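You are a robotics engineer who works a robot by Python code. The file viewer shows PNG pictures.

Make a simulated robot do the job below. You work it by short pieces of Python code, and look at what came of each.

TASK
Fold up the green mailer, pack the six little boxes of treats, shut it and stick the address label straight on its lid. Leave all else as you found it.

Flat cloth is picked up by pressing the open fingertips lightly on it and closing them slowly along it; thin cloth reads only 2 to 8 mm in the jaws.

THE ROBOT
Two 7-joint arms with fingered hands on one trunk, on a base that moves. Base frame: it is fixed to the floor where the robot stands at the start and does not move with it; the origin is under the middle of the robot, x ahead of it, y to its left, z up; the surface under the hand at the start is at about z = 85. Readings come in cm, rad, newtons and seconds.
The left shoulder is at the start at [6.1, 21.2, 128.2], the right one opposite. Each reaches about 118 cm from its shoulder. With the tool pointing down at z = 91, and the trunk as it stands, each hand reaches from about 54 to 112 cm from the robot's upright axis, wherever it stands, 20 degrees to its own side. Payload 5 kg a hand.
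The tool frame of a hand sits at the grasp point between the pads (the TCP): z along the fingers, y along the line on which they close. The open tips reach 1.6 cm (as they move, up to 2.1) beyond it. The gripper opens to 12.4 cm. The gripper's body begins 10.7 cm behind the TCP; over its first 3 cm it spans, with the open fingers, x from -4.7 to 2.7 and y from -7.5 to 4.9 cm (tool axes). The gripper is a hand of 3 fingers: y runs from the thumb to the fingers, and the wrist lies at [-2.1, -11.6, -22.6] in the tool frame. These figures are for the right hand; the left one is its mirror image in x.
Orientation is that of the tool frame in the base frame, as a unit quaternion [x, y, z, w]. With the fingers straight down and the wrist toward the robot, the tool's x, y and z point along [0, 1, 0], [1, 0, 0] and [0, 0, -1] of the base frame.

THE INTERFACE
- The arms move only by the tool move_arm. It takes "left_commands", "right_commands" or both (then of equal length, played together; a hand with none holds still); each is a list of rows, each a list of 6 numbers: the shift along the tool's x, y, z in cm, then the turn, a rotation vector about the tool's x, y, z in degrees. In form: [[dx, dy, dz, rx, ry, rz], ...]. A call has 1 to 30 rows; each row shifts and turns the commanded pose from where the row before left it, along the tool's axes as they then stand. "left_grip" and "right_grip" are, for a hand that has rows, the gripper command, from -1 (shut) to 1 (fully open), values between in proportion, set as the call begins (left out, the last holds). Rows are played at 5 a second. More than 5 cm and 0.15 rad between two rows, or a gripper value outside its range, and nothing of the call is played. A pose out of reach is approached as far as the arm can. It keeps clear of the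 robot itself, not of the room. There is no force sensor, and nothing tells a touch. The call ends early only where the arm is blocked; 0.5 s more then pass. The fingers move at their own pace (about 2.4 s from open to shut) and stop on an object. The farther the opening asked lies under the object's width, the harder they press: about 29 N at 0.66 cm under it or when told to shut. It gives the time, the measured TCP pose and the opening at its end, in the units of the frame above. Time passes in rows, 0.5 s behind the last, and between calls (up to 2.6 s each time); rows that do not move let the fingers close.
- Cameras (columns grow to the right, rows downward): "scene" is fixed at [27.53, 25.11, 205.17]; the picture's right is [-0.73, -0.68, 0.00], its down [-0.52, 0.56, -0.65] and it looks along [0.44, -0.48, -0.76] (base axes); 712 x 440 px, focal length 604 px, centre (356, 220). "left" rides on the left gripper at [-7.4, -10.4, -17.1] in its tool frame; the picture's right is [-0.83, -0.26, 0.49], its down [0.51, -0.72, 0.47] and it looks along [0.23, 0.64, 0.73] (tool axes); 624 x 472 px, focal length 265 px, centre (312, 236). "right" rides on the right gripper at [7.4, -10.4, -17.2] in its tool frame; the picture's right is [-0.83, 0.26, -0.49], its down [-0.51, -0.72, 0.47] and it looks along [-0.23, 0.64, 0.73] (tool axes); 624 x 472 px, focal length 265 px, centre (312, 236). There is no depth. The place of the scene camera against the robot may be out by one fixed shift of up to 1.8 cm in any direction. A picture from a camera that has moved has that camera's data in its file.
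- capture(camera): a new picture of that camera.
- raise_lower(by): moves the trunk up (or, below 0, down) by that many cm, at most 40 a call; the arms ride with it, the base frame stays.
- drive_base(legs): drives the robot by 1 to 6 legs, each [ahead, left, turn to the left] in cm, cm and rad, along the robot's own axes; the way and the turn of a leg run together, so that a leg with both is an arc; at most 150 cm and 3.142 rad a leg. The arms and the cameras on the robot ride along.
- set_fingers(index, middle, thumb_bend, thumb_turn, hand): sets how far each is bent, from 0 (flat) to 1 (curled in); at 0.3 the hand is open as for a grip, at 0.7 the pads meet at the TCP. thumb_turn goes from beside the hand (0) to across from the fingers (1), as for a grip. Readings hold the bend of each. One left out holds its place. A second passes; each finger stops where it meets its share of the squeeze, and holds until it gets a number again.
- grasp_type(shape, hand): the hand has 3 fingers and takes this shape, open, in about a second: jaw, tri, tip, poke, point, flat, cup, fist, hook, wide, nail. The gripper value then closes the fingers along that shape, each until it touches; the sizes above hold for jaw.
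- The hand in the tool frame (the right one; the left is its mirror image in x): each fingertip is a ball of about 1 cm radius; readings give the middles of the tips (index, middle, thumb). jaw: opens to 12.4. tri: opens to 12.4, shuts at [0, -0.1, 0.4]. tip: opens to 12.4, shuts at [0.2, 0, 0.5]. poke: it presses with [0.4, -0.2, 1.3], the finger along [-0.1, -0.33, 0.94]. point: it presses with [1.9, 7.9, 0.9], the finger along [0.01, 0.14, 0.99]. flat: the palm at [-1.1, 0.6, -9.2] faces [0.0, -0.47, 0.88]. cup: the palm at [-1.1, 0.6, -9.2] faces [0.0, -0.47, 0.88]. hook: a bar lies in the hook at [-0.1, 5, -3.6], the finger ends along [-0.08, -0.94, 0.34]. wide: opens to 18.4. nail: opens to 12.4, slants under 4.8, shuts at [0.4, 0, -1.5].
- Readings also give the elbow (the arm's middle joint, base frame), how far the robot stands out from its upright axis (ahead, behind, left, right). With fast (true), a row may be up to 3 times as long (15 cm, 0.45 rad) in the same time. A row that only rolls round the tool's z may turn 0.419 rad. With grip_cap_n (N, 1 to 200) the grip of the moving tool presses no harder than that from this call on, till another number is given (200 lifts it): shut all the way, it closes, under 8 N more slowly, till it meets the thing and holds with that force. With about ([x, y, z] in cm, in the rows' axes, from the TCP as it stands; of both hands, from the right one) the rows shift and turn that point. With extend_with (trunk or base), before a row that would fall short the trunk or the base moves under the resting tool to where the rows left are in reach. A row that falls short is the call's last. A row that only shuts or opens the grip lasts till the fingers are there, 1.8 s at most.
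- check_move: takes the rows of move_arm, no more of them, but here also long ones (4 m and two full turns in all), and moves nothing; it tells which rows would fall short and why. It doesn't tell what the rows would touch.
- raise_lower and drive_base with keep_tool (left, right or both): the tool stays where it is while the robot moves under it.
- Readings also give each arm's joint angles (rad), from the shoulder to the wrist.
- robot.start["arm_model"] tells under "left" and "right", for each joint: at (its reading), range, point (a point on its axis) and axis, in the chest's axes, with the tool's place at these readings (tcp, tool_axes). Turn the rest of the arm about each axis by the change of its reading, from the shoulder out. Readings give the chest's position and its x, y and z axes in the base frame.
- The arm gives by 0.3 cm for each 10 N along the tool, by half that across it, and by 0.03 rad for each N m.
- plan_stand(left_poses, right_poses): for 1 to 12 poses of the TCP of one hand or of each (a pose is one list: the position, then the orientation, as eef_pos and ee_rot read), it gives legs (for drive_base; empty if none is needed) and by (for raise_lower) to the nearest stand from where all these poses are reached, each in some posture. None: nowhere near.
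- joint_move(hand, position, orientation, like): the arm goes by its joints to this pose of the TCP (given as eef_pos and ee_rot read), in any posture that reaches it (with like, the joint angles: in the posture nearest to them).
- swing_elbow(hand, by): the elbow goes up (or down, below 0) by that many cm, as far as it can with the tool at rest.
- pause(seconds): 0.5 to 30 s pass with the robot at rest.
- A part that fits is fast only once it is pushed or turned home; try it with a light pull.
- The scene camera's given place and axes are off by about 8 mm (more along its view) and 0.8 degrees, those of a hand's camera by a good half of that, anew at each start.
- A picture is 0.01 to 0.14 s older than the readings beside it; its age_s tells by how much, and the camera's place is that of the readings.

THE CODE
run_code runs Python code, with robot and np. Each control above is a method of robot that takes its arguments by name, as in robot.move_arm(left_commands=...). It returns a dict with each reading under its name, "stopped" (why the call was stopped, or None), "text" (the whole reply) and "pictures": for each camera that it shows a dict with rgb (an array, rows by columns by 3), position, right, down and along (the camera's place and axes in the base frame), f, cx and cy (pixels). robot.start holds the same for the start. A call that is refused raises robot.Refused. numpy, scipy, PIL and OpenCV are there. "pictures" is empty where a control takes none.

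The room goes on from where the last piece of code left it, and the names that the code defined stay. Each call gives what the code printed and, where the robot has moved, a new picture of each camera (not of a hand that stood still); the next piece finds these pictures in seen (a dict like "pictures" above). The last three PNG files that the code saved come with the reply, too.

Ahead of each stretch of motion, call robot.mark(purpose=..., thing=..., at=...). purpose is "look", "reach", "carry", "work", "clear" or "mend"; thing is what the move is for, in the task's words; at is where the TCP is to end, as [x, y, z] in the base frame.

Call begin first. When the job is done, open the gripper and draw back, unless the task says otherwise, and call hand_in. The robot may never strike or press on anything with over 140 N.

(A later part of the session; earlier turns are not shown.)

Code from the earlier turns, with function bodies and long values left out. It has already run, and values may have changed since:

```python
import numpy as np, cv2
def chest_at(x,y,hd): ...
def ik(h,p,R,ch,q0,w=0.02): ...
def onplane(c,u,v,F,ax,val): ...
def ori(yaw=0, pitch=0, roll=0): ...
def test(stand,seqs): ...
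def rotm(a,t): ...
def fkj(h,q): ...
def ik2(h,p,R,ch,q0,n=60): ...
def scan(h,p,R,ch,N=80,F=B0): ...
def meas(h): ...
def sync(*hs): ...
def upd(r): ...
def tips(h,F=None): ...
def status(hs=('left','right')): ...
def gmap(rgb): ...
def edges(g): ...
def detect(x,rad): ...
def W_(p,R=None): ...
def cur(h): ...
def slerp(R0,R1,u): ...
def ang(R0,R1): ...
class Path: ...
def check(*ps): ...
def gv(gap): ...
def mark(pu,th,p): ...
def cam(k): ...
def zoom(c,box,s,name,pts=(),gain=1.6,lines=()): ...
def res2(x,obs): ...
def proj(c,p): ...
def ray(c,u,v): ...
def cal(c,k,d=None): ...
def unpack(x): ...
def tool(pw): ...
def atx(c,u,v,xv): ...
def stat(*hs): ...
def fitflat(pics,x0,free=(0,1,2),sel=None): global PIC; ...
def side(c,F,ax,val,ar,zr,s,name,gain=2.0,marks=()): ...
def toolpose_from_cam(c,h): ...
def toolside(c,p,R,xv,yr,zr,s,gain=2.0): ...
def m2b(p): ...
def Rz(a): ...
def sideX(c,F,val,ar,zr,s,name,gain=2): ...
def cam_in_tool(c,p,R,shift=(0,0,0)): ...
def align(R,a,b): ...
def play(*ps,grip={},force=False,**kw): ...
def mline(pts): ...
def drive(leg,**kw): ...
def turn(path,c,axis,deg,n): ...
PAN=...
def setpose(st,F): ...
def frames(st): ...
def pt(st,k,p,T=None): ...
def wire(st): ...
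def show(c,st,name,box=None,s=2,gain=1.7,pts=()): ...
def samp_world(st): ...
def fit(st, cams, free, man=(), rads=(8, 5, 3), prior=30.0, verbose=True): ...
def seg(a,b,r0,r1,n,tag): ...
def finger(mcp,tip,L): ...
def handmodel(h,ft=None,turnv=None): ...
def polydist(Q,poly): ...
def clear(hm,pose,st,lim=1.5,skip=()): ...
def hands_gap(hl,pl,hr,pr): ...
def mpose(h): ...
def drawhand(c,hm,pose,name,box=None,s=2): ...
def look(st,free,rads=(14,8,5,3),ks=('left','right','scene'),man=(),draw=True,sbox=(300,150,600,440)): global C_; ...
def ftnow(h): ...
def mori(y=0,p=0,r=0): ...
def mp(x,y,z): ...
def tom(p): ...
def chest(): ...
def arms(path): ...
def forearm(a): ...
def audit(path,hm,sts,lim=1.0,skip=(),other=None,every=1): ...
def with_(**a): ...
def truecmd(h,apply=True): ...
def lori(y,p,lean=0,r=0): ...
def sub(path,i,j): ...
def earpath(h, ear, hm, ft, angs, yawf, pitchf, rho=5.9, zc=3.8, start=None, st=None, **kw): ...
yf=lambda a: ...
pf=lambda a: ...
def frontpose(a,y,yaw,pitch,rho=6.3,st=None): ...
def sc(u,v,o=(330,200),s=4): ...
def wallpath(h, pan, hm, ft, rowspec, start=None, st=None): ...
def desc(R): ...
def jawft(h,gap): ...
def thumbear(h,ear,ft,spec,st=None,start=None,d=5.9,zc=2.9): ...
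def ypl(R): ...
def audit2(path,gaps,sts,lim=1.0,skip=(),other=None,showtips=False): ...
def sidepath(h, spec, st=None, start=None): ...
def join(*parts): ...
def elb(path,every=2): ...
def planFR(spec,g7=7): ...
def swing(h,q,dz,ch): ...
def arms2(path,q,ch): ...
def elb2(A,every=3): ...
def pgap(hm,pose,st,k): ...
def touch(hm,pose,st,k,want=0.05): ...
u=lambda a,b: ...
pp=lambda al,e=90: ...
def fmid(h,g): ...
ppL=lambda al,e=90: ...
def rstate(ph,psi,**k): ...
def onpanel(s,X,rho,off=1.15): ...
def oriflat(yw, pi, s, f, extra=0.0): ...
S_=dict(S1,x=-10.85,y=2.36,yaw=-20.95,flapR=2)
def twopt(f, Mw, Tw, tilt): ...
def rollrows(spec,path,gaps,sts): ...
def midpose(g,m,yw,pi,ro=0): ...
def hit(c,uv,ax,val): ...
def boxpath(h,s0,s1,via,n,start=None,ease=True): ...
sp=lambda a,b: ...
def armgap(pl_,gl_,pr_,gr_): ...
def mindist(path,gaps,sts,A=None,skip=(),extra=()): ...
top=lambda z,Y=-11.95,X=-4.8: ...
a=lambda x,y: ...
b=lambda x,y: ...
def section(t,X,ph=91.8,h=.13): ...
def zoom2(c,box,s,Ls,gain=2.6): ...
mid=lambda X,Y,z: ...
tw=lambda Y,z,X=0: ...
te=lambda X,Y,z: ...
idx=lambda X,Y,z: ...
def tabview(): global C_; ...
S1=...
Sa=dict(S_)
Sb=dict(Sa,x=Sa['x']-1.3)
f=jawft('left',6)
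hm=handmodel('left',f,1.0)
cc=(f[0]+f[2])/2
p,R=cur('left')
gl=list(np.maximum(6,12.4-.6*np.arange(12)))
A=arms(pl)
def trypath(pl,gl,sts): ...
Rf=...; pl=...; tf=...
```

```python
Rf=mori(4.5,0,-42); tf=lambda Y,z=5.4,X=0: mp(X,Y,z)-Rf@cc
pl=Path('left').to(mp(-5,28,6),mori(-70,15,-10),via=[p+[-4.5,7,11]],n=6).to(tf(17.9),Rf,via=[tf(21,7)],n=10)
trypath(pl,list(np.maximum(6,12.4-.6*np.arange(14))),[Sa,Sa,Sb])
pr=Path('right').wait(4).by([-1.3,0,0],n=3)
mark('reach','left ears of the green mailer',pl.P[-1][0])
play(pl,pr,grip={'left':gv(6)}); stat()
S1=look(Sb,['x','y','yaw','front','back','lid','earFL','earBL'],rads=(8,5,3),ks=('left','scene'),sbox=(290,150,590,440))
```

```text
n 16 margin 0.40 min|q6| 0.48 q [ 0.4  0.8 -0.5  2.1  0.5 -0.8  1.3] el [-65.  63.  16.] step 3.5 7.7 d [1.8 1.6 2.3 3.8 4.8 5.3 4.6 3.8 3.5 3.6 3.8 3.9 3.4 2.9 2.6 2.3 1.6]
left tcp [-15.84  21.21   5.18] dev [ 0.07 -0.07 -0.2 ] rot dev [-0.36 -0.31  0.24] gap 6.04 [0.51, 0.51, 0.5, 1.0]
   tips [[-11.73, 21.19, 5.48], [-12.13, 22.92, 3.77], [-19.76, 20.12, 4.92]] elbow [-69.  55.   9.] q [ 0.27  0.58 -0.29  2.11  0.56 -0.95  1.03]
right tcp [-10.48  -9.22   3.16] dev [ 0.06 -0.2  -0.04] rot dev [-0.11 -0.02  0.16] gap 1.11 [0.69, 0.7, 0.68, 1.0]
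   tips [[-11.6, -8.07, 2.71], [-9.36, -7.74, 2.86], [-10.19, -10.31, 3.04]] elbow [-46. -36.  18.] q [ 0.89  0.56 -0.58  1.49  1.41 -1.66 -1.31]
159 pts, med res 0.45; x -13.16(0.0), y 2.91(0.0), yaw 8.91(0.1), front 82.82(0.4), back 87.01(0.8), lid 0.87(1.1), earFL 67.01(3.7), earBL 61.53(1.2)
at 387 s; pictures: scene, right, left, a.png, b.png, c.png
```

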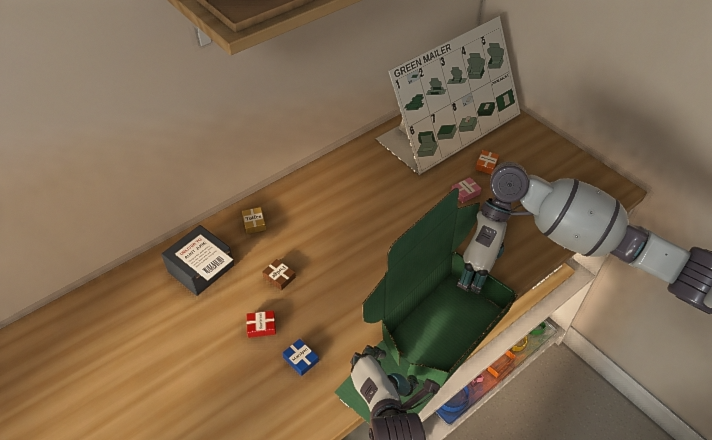

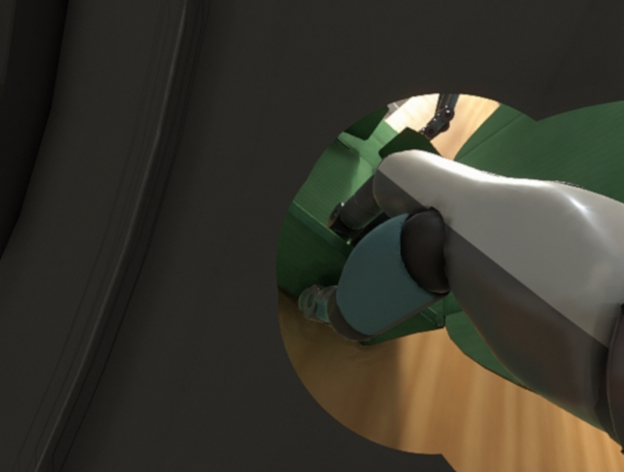

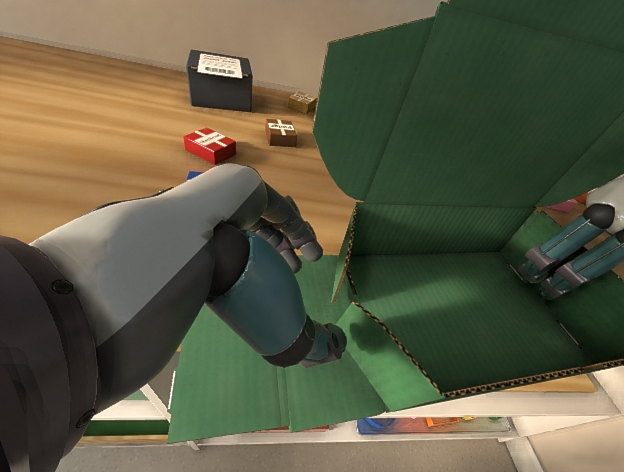

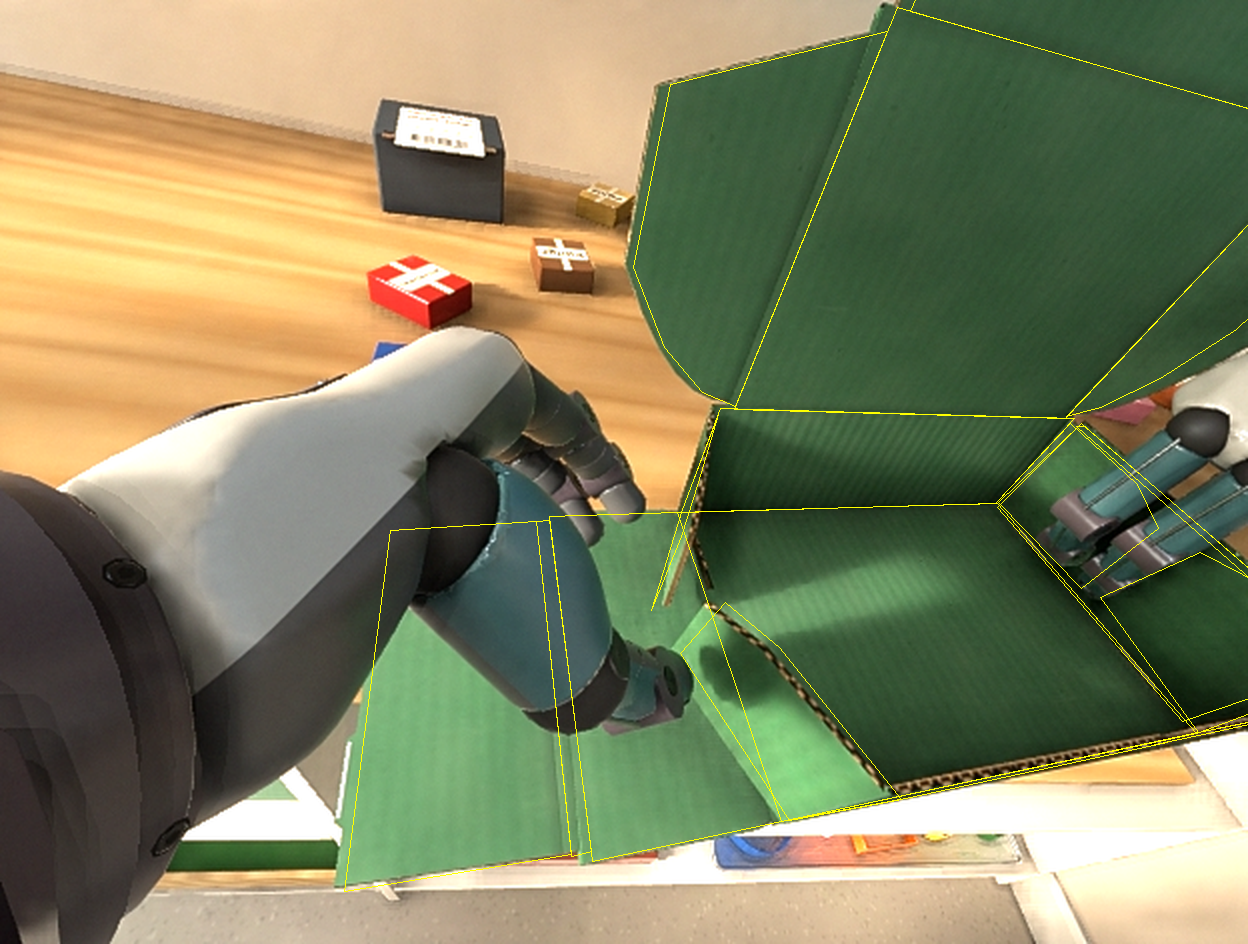

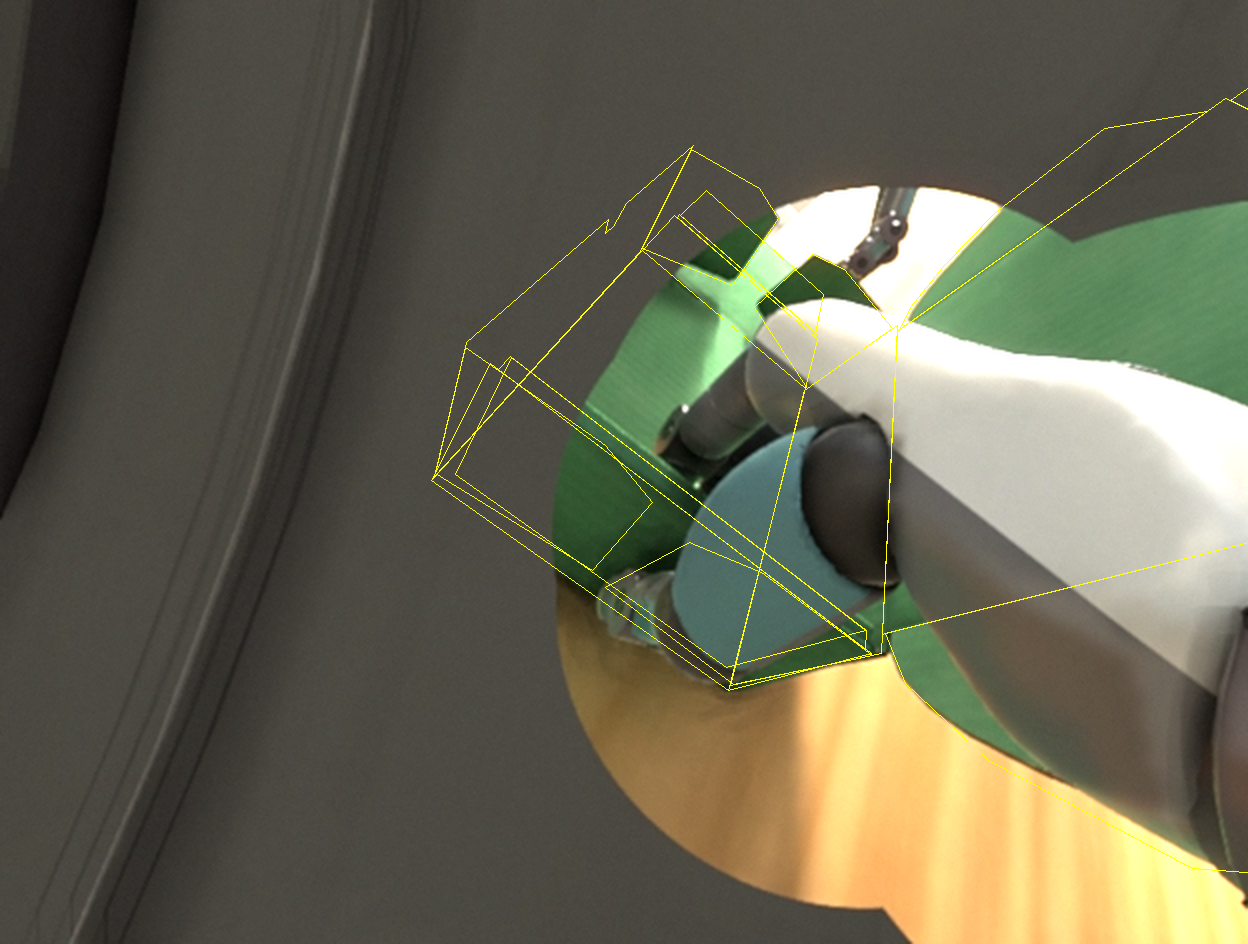

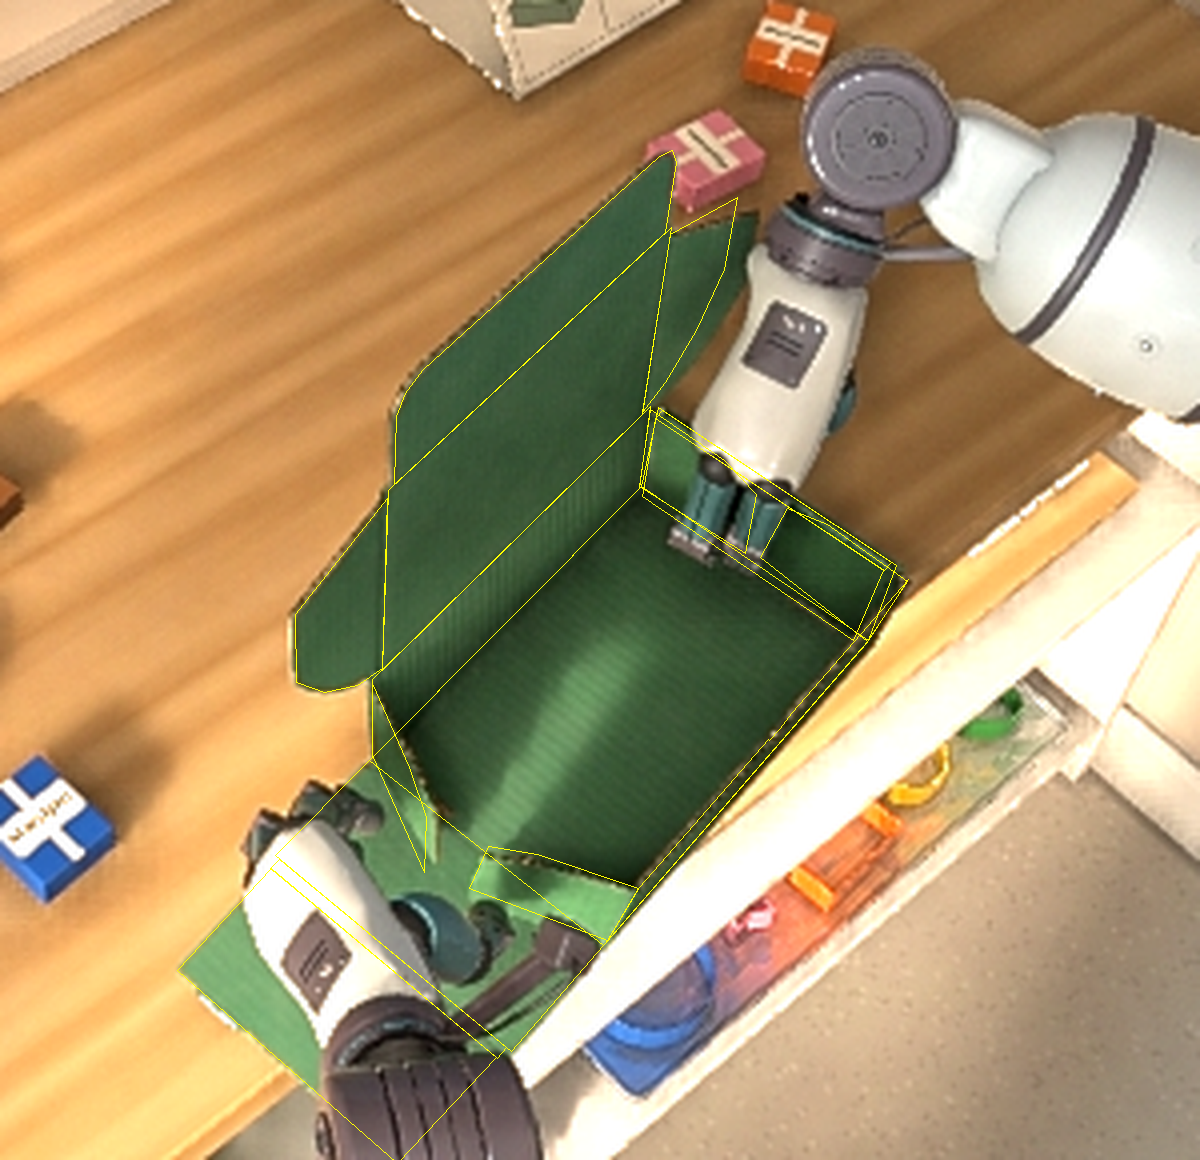

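```python
import inspect
S_=dict(S1); Rm=Rz(S_['yaw'])
C_={k:cam(k) for k in('left','right','scene')}
show(C_['left'],S_,'a.png'); show(C_['right'],S_,'b.png'); show(C_['scene'],S_,'c.png',(300,150,600,440),4)
stat()
print(cc, tom(tips('left')))
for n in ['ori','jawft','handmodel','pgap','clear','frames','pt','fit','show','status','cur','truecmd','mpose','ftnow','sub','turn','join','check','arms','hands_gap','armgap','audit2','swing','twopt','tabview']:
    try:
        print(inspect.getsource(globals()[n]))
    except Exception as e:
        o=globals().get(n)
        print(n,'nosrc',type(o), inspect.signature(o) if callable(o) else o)
```

```text
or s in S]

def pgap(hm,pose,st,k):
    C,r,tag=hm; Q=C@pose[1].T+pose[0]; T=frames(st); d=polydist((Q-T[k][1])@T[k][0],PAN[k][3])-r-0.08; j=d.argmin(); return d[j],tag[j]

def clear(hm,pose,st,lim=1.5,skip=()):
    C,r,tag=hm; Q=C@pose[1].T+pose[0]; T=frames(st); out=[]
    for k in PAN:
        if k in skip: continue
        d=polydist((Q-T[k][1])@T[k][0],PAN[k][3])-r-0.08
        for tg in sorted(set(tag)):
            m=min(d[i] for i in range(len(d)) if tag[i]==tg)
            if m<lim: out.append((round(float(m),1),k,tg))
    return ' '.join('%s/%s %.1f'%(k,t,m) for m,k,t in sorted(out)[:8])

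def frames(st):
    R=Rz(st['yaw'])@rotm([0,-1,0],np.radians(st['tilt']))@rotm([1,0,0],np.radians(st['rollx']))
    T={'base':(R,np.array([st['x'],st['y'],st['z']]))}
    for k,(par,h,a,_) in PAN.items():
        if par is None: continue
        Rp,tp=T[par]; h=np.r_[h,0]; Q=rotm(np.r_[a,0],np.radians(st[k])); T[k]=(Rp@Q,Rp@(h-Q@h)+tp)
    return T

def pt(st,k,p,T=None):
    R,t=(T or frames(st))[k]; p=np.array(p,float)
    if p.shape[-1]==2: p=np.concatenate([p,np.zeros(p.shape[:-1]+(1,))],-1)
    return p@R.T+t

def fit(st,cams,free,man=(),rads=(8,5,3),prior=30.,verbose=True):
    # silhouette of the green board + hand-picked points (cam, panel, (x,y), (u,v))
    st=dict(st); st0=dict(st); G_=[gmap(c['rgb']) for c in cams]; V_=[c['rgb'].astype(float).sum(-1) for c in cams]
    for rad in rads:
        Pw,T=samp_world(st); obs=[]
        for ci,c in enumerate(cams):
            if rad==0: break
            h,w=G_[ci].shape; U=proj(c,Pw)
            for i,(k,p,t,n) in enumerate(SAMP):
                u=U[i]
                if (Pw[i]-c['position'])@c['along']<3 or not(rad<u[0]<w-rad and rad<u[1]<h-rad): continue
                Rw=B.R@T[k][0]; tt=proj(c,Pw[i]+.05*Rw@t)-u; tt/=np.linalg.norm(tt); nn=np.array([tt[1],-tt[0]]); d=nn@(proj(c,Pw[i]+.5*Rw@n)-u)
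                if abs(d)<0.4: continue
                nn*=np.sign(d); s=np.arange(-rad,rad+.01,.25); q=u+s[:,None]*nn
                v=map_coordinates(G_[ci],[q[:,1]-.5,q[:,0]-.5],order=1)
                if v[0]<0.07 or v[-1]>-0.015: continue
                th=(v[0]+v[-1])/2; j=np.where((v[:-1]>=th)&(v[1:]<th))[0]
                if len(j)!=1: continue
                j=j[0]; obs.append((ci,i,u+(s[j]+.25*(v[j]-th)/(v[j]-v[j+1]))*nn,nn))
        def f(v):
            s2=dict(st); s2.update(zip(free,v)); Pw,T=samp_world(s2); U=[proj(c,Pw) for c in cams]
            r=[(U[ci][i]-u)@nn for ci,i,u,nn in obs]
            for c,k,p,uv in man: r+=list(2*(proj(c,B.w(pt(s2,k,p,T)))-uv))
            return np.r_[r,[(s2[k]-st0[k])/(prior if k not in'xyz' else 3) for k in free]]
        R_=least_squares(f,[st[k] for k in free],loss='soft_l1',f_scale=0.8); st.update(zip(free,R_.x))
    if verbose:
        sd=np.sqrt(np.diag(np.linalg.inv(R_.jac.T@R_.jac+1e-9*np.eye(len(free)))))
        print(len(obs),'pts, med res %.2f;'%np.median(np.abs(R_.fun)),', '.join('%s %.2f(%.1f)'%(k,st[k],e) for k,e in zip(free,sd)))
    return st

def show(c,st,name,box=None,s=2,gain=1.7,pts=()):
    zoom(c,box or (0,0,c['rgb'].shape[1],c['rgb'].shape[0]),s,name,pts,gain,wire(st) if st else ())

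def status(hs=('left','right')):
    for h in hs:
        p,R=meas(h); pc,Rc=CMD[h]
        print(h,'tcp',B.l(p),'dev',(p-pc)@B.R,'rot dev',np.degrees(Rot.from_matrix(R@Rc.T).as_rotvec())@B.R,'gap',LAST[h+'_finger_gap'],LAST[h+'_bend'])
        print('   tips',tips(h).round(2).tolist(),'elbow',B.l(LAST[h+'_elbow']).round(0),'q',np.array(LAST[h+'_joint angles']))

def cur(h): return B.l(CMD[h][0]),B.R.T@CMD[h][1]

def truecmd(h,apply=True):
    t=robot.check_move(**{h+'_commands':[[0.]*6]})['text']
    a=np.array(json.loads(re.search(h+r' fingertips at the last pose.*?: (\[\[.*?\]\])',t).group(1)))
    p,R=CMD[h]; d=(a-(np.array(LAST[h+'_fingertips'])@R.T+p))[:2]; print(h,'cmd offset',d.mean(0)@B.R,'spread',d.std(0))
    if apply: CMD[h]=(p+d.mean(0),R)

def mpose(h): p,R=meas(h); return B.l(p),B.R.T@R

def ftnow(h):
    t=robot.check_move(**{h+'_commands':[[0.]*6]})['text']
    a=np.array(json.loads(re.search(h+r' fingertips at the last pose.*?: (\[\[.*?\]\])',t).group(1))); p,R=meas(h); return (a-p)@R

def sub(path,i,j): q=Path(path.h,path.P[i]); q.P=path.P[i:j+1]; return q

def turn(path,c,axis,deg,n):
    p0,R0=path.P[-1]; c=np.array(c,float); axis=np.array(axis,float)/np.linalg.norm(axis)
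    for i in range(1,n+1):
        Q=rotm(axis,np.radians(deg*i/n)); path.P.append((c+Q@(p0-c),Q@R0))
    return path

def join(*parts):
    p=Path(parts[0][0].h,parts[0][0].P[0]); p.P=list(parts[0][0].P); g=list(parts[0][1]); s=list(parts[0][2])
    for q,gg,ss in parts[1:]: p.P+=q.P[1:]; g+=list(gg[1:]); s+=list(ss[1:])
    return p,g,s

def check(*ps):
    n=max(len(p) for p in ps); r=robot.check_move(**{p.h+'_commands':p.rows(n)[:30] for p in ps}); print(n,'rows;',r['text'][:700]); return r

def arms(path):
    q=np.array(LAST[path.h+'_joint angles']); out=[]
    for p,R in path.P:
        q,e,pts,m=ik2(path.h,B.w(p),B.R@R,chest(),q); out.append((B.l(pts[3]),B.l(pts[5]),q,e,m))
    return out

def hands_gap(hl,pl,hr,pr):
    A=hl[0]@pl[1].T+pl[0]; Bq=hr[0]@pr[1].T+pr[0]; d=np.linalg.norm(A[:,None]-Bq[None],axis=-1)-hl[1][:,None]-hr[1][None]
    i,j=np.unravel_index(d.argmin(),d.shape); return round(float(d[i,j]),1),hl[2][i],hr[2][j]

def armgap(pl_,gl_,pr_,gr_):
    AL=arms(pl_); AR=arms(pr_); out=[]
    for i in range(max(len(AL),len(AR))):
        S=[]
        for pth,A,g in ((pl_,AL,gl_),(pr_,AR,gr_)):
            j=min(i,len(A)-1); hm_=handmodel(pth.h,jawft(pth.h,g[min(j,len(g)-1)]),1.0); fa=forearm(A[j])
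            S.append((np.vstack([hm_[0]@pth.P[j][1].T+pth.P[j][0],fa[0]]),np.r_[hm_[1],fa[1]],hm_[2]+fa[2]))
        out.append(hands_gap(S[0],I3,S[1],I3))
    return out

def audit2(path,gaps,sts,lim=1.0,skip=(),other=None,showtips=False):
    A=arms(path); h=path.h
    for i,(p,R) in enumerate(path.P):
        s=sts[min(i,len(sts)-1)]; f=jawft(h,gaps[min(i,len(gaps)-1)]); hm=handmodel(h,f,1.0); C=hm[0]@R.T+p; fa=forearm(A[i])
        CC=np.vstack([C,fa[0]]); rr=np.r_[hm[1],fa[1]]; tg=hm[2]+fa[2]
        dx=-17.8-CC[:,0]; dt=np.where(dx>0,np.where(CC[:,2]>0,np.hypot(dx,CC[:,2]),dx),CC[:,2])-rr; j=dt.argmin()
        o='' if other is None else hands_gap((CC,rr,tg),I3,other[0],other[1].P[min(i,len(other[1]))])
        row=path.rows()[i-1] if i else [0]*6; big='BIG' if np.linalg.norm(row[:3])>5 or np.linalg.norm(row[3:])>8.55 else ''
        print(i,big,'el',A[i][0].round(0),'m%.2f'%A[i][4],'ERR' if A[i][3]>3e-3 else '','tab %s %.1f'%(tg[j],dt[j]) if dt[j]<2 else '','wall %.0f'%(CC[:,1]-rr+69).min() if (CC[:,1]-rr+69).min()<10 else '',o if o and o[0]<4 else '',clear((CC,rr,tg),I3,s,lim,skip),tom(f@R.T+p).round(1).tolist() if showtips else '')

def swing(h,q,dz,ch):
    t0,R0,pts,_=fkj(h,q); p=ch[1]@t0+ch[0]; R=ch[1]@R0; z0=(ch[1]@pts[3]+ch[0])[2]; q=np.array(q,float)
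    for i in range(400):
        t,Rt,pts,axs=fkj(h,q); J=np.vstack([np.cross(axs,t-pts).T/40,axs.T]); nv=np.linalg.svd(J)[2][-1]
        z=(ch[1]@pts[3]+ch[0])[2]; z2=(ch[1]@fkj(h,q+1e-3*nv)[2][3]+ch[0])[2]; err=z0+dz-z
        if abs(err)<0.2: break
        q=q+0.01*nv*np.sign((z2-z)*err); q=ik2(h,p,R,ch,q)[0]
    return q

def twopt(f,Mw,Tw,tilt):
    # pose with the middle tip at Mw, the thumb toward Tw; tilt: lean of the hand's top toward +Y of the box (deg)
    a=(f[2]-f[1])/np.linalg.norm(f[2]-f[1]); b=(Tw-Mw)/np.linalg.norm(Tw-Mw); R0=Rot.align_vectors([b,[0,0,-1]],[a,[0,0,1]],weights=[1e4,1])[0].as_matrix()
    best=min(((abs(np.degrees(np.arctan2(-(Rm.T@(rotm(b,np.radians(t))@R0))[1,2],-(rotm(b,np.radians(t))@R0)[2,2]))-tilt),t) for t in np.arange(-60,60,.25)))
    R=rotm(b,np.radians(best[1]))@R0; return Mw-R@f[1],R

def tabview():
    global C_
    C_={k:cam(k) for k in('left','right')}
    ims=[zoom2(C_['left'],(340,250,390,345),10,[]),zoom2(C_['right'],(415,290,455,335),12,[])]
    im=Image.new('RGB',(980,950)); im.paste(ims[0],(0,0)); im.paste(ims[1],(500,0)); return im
at 387 s; pictures: a.png, b.png, c.png
```

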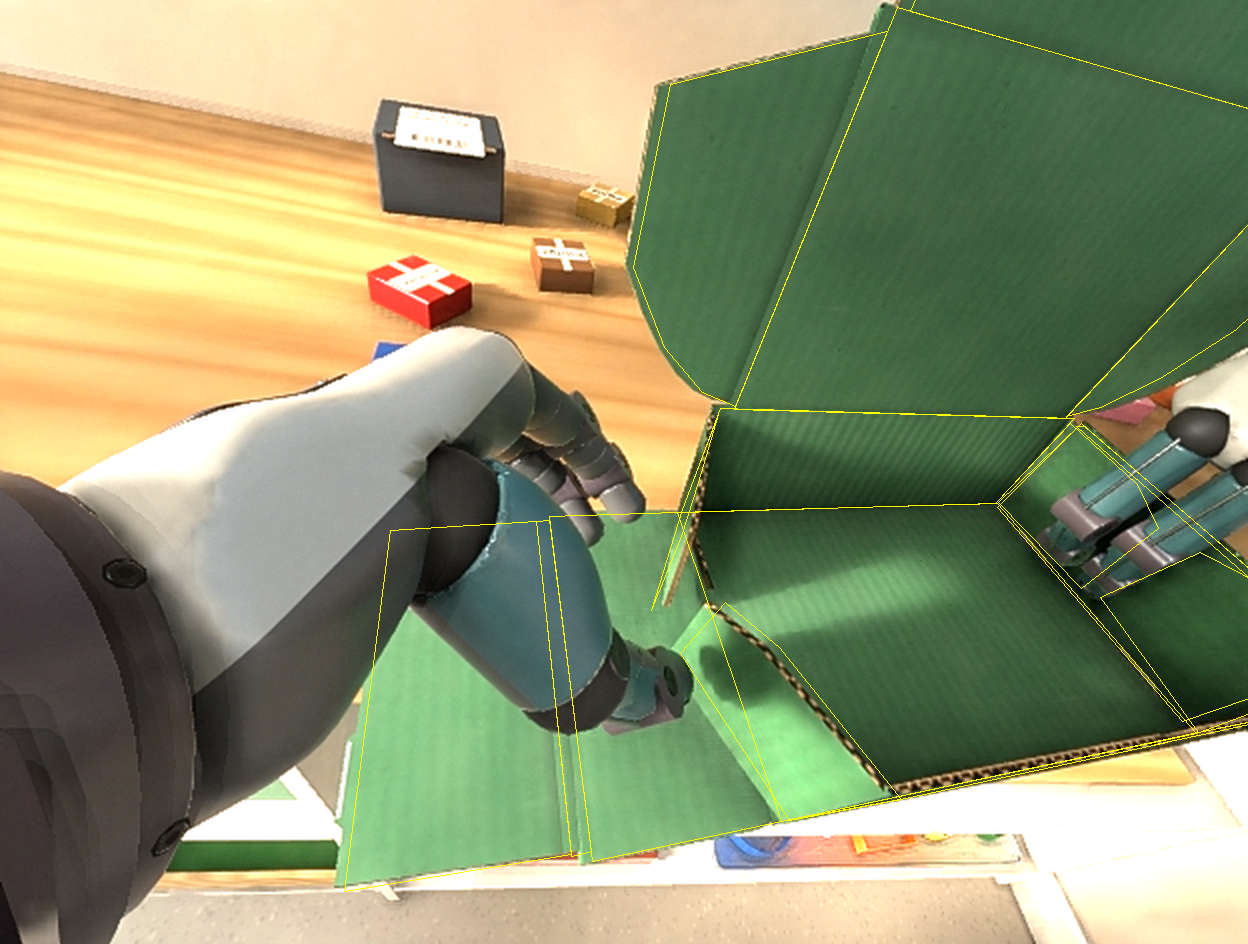

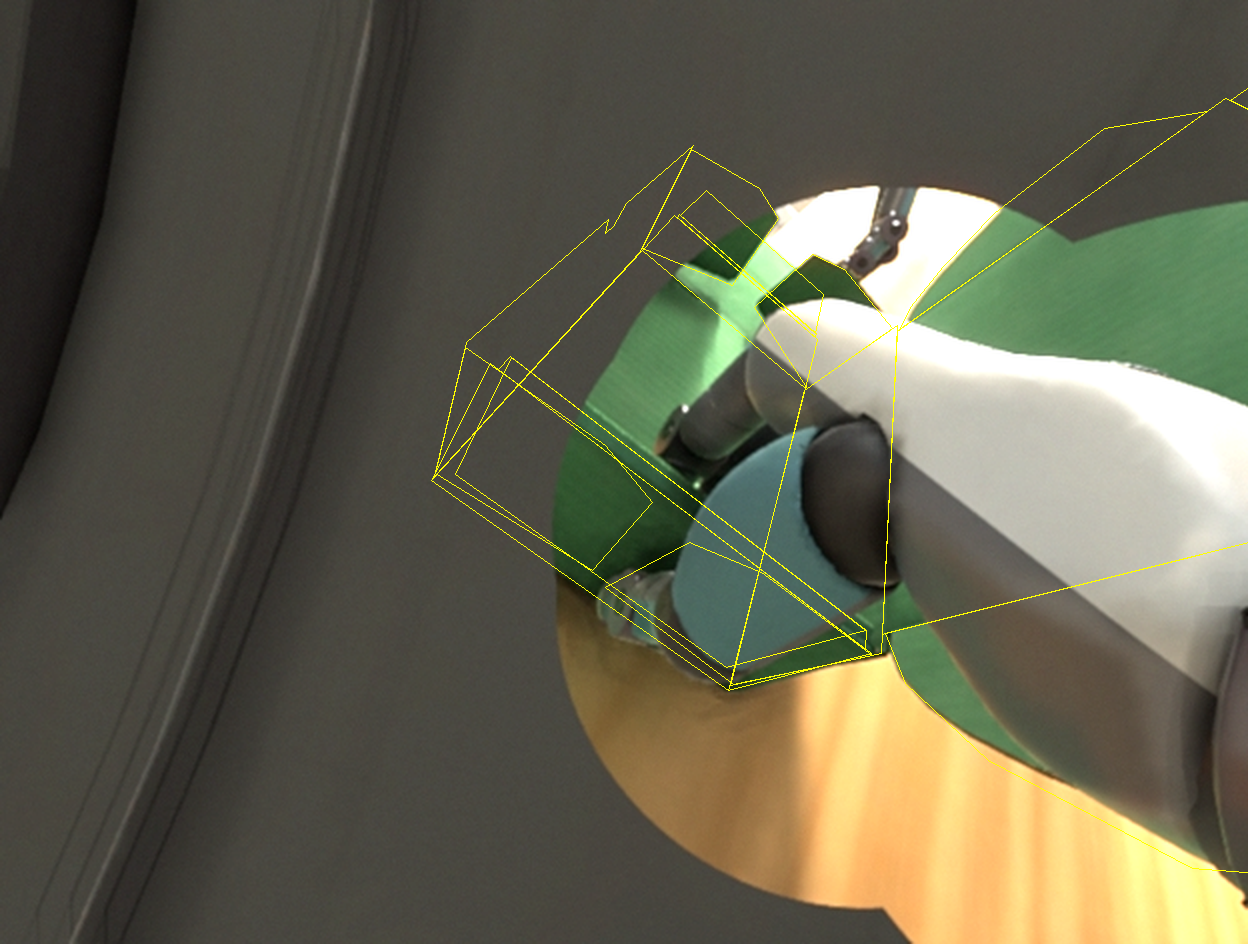

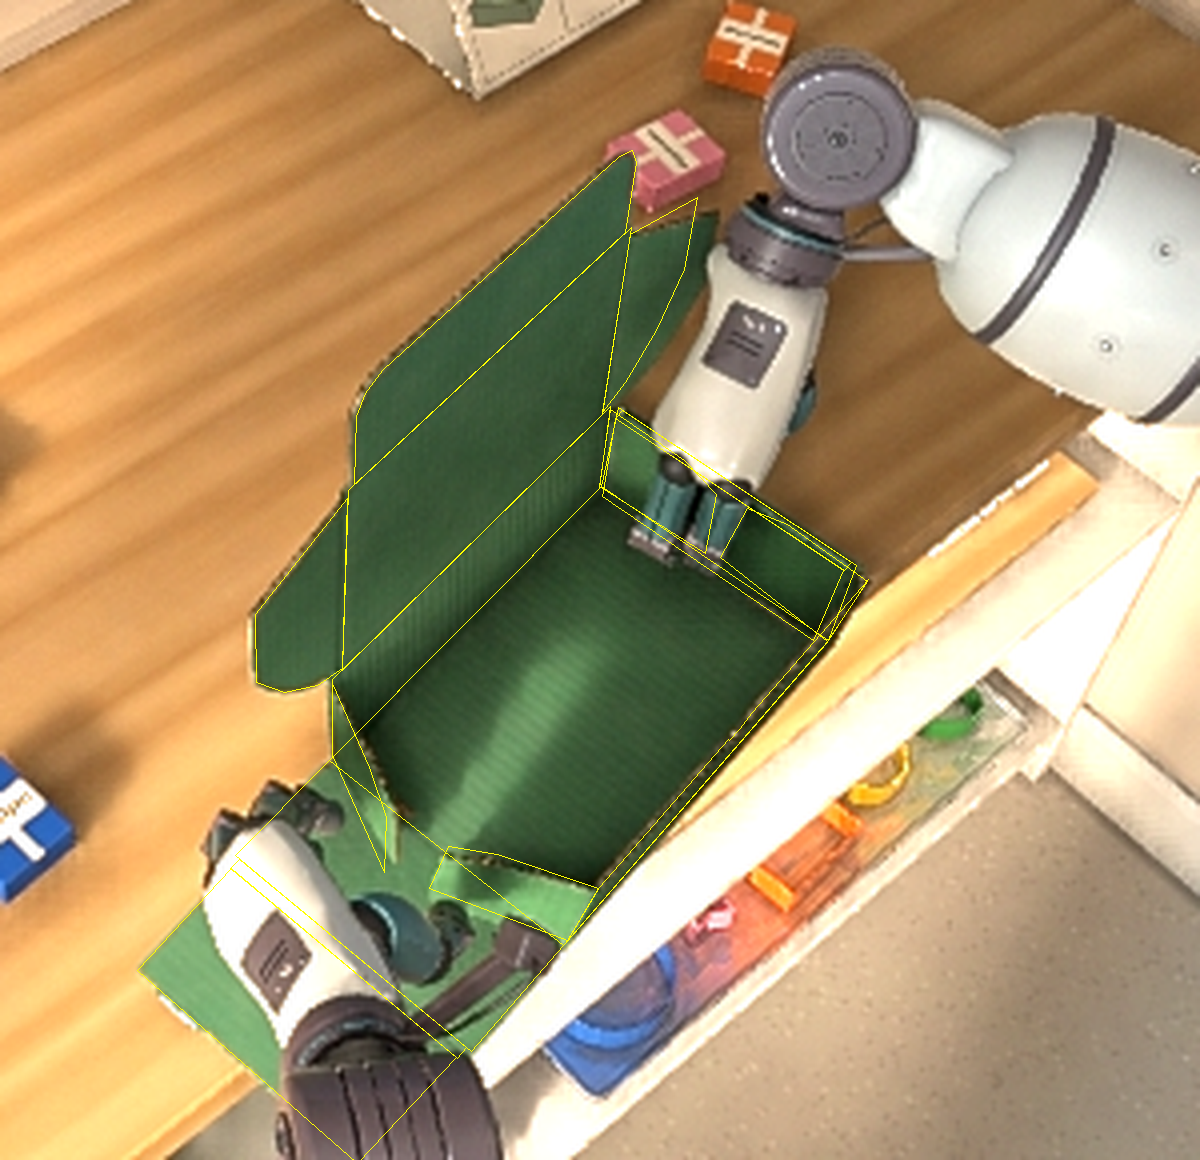

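```python
stat()
print(cc, tom(tips('left')))
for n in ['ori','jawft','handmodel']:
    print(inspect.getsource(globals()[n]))
print({k:(v[0],np.round(v[1],2).tolist(),np.round(v[2],2).tolist(),np.round(v[3],2).tolist()) for k,v in PAN.items() if k[-1]!='R'})
```

```text
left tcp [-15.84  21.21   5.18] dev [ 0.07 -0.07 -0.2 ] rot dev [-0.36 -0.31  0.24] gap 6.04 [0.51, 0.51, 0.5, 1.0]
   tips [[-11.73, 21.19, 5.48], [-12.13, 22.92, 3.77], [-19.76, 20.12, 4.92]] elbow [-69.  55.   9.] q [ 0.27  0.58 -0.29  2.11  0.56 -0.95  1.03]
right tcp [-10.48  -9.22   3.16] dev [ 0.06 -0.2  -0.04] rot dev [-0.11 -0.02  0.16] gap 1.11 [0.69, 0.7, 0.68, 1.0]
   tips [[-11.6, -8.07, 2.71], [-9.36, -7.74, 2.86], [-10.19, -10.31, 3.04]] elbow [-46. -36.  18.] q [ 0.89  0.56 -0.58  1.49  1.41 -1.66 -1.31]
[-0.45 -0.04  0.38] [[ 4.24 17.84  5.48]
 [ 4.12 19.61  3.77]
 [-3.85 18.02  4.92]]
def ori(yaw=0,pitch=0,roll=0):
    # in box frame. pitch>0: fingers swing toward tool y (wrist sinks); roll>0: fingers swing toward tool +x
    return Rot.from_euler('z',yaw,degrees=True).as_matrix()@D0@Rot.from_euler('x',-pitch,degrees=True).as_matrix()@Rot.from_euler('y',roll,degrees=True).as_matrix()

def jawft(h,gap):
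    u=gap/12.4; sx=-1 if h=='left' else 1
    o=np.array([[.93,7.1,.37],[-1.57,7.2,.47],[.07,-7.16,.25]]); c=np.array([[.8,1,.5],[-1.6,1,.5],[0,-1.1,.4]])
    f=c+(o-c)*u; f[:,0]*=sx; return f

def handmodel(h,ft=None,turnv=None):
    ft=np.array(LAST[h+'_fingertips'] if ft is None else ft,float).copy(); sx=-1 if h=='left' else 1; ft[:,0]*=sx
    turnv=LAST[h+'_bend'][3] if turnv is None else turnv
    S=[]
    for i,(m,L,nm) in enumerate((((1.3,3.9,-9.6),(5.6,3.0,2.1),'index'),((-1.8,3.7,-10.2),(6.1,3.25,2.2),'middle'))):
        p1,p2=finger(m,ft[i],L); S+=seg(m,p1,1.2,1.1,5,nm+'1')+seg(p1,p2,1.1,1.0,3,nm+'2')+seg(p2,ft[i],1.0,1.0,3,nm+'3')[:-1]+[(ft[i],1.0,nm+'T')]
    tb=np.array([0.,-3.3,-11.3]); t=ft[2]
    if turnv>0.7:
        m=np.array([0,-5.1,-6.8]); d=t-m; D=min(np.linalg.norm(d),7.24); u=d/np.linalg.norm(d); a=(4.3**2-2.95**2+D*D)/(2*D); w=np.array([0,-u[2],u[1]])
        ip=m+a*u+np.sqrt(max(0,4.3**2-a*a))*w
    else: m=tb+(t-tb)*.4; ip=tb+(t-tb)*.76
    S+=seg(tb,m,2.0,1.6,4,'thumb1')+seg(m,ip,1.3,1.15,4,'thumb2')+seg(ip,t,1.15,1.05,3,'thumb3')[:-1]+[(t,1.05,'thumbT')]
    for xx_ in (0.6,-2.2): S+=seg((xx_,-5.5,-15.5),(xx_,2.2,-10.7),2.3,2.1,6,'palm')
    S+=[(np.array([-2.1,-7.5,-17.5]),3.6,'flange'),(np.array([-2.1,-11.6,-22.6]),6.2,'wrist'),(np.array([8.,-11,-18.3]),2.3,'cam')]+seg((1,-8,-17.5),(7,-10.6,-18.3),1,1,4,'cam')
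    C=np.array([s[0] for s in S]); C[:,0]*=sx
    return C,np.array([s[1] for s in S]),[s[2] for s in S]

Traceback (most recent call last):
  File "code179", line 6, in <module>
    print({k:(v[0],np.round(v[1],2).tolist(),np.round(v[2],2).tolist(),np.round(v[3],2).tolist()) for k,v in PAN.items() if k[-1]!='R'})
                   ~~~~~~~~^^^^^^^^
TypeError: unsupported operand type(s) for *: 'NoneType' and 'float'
at 387 s; pictures: none, as the robot has not moved
```

```python
for k,v in PAN.items():
    if k[-1]!='R': print(k,v[0],v[1],v[2],np.round(v[3],2).tolist())
hm=handmodel('left',ftnow('left'),1.0)
Rf=mori(4.5,0,-42); tf=lambda Y,z=5.4,X=0: mp(X,Y,z)-Rf@cc
def earang(pose,st,k,a0):
    for a in np.arange(a0,170,.5):
        d,tg=pgap(hm,pose,dict(st,**{k:a}),k)
        if d>0: return a,tg
    return None,None
st=dict(S_)
for X in (0,0.3):
  aF,aB=S_['earFL'],S_['earBL']
  for Y in np.arange(17.9,7.9,-0.87):
    pose=(tf(Y,5.4,X),Rf); aF,tF=earang(pose,st,'earFL',aF); aB,tB=earang(pose,st,'earBL',aB)
    print(X,round(Y,1),aF,tF,aB,tB,clear(hm,pose,dict(st,earFL=aF,earBL=aB),1.5,skip=('earFL','earBL')))
print(cur('left')[0]-tf(17.9))
```

```text
base None None None [[-8.15, -12.75], [8.15, -12.75], [8.15, 12.75], [-8.15, 12.75]]
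front base (-8.15, 0) (0, 1) [[-8.15, -12.5], [-15.9, -12.5], [-15.9, -1.1], [-14.9, -0.5], [-14.9, 0.5], [-15.9, 1.1], [-15.9, 12.5], [-8.15, 12.5]]
back base (8.15, 0) (0, -1) [[8.15, -12.5], [16.05, -12.5], [16.05, 12.5], [8.15, 12.5]]
lid back (16.05, 0) (0, -1) [[16.05, -11.7], [32.0, -11.7], [32.0, 11.7], [16.05, 11.7]]
tuck lid (32, 0) (0, -1) [[32.0, -11.2], [37.3, -11.2], [38.55, -10.65], [39.1, -9.4], [39.1, 9.4], [38.55, 10.65], [37.3, 11.2], [32.0, 11.2]]
flapL lid (0, 11.7) (1, 0) [[16.2, 11.7], [17.0, 13.8], [19.4, 16.4], [22.9, 18.55], [28.9, 18.55], [31.4, 11.7]]
earFL front (0, 12.5) (1, 0) [[-8.4, 12.5], [-8.4, 20.2], [-14.2, 20.2], [-15.35, 17.8], [-15.7, 12.5]]
earBL back (0, 12.5) (1, 0) [[8.4, 12.5], [8.4, 20.2], [14.2, 20.2], [15.35, 17.8], [15.7, 12.5]]
sideL base (0, 12.75) (1, 0) [[-8.15, 12.75], [-8.15, 20.6], [8.15, 20.6], [8.15, 12.75]]
spineL sideL (0, 20.6) (1, 0) [[-7.85, 20.6], [-7.85, 21.35], [7.85, 21.35], [7.85, 20.6]]
innerL spineL (0, 21.35) (1, 0) [[-7.8, 21.35], [-7.55, 28.95], [7.55, 28.95], [7.8, 21.35]]
0 17.9 67.00846191888579 thumbT 61.52656825347061 indexT 
0 17.0 67.00846191888579 thumbT 61.52656825347061 indexT 
0 16.2 67.00846191888579 thumbT 61.52656825347061 indexT 
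0 15.3 70.00846191888579 thumbT 69.0265682534706 indexT 
0 14.4 79.00846191888579 thumbT 79.5265682534706 indexT 
0 13.5 89.00846191888579 thumbT 90.5265682534706 indexT 
0 12.7 99.50846191888579 thumbT 102.5265682534706 indexT 
0 11.8 110.00846191888579 thumbT 114.0265682534706 indexT 
0 10.9 119.50846191888579 thumbT 124.0265682534706 indexT 
0 10.1 128.00846191888579 thumbT 132.5265682534706 indexT 
0 9.2 135.00846191888579 thumbT 139.5265682534706 index2 
0 8.3 141.00846191888579 thumbT 147.0265682534706 index2 
0.3 17.9 67.00846191888579 thumbT 61.52656825347061 indexT 
0.3 17.0 67.00846191888579 thumbT 61.52656825347061 indexT 
0.3 16.2 67.00846191888579 thumbT 61.52656825347061 indexT 
0.3 15.3 71.00846191888579 thumbT 68.0265682534706 indexT 
0.3 14.4 79.50846191888579 thumbT 78.5265682534706 indexT 
0.3 13.5 89.00846191888579 thumbT 90.5265682534706 indexT 
0.3 12.7 99.00846191888579 thumbT 103.5265682534706 indexT 
0.3 11.8 109.00846191888579 thumbT 115.5265682534706 indexT 
0.3 10.9 118.00846191888579 thumbT 126.5265682534706 indexT 
0.3 10.1 126.00846191888579 thumbT 135.0265682534706 indexT 
0.3 9.2 133.00846191888579 thumbT 143.5265682534706 index2 
0.3 8.3 139.00846191888579 thumbT 150.5265682534706 index2 
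[0.13 0.11 0.  ]
at 387 s; pictures: scene
```

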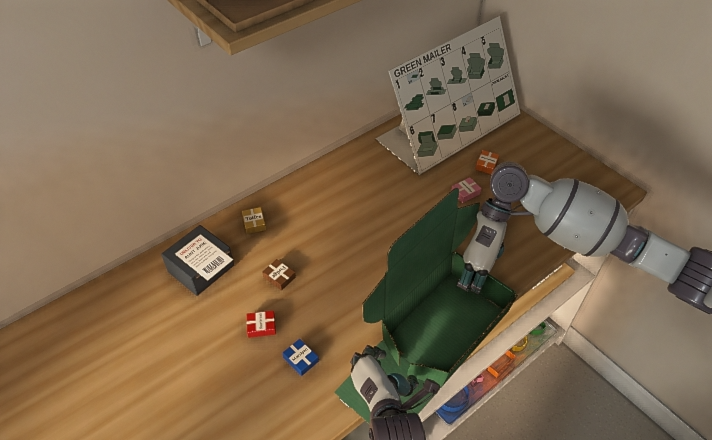

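```python
pl=Path('left').to(tf(9.0,5.4,-0.12),Rf,n=7).wait(1)
pl.to(tf(17.9,5.6,-0.12),Rf,n=4)
A=arms(pl); print('margin',min(a[4] for a in A),'q6',min(abs(a[2][5]) for a in A))
mark('work','ears of the green mailer',tf(9.0,5.4,-0.12))
play(sub(pl,0,8)); stat()
C0={k:cam(k) for k in('left','scene')}
mark('clear','ears of the green mailer',pl.P[-1][0])
play(sub(pl,8,len(pl))); stat('left')
Sp=fit(dict(S_,earFL=136,earBL=139),[C0['left'],C0['scene']],['x','y','yaw','front','back','earFL','earBL'],rads=(8,5,3))
S2=look(dict(S_,earFL=80,earBL=80),['x','y','yaw','front','back','lid','earFL','earBL'],ks=('left','scene'))
show(C0['left'],Sp,'b.png')
```

```text
margin 0.38735474942001646 q6 0.961820296203355
left tcp [-14.56  12.37   5.23] dev [ 0.22  0.   -0.15] rot dev [-0.16 -0.4  -0.06] gap 6.0 [0.51, 0.51, 0.5, 1.0]
   tips [[-10.42, 12.39, 5.48], [-10.85, 14.09, 3.84], [-18.47, 11.26, 4.96]] elbow [-65.  47.   6.] q [ 0.34  0.41 -0.4   2.09  0.37 -1.04  1.08]
right tcp [-10.44  -9.24   3.14] dev [ 0.1  -0.22 -0.06] rot dev [-0.14  0.09  0.16] gap 1.11 [0.69, 0.7, 0.68, 1.0]
   tips [[-11.57, -8.08, 2.69], [-9.33, -7.76, 2.83], [-10.16, -10.32, 3.02]] elbow [-46. -36.  18.] q [ 0.89  0.56 -0.58  1.49  1.41 -1.66 -1.31]
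left tcp [-16.1   21.25   5.43] dev [ 0.05  0.09 -0.15] rot dev [-0.14 -0.49  0.15] gap 6.0 [0.51, 0.51, 0.5, 1.0]
   tips [[-11.97, 21.29, 5.69], [-12.41, 22.98, 4.04], [-20.02, 20.13, 5.15]] elbow [-69.  55.   9.] q [ 0.26  0.56 -0.28  2.12  0.54 -0.96  1.03]
159 pts, med res 0.55; x -13.13(0.0), y 2.83(0.0), yaw 9.94(0.1), front 81.01(0.5), back 87.13(0.1), earFL 91.61(31.4), earBL 142.09(1.7)
181 pts, med res 0.56; x -13.19(0.0), y 2.95(0.0), yaw 10.11(0.1), front 82.13(0.4), back 85.49(1.0), lid 3.12(1.3), earFL 74.67(6.8), earBL 80.00(30.0)
at 390 s; pictures: scene, left, a.png, c.png, b.png
```

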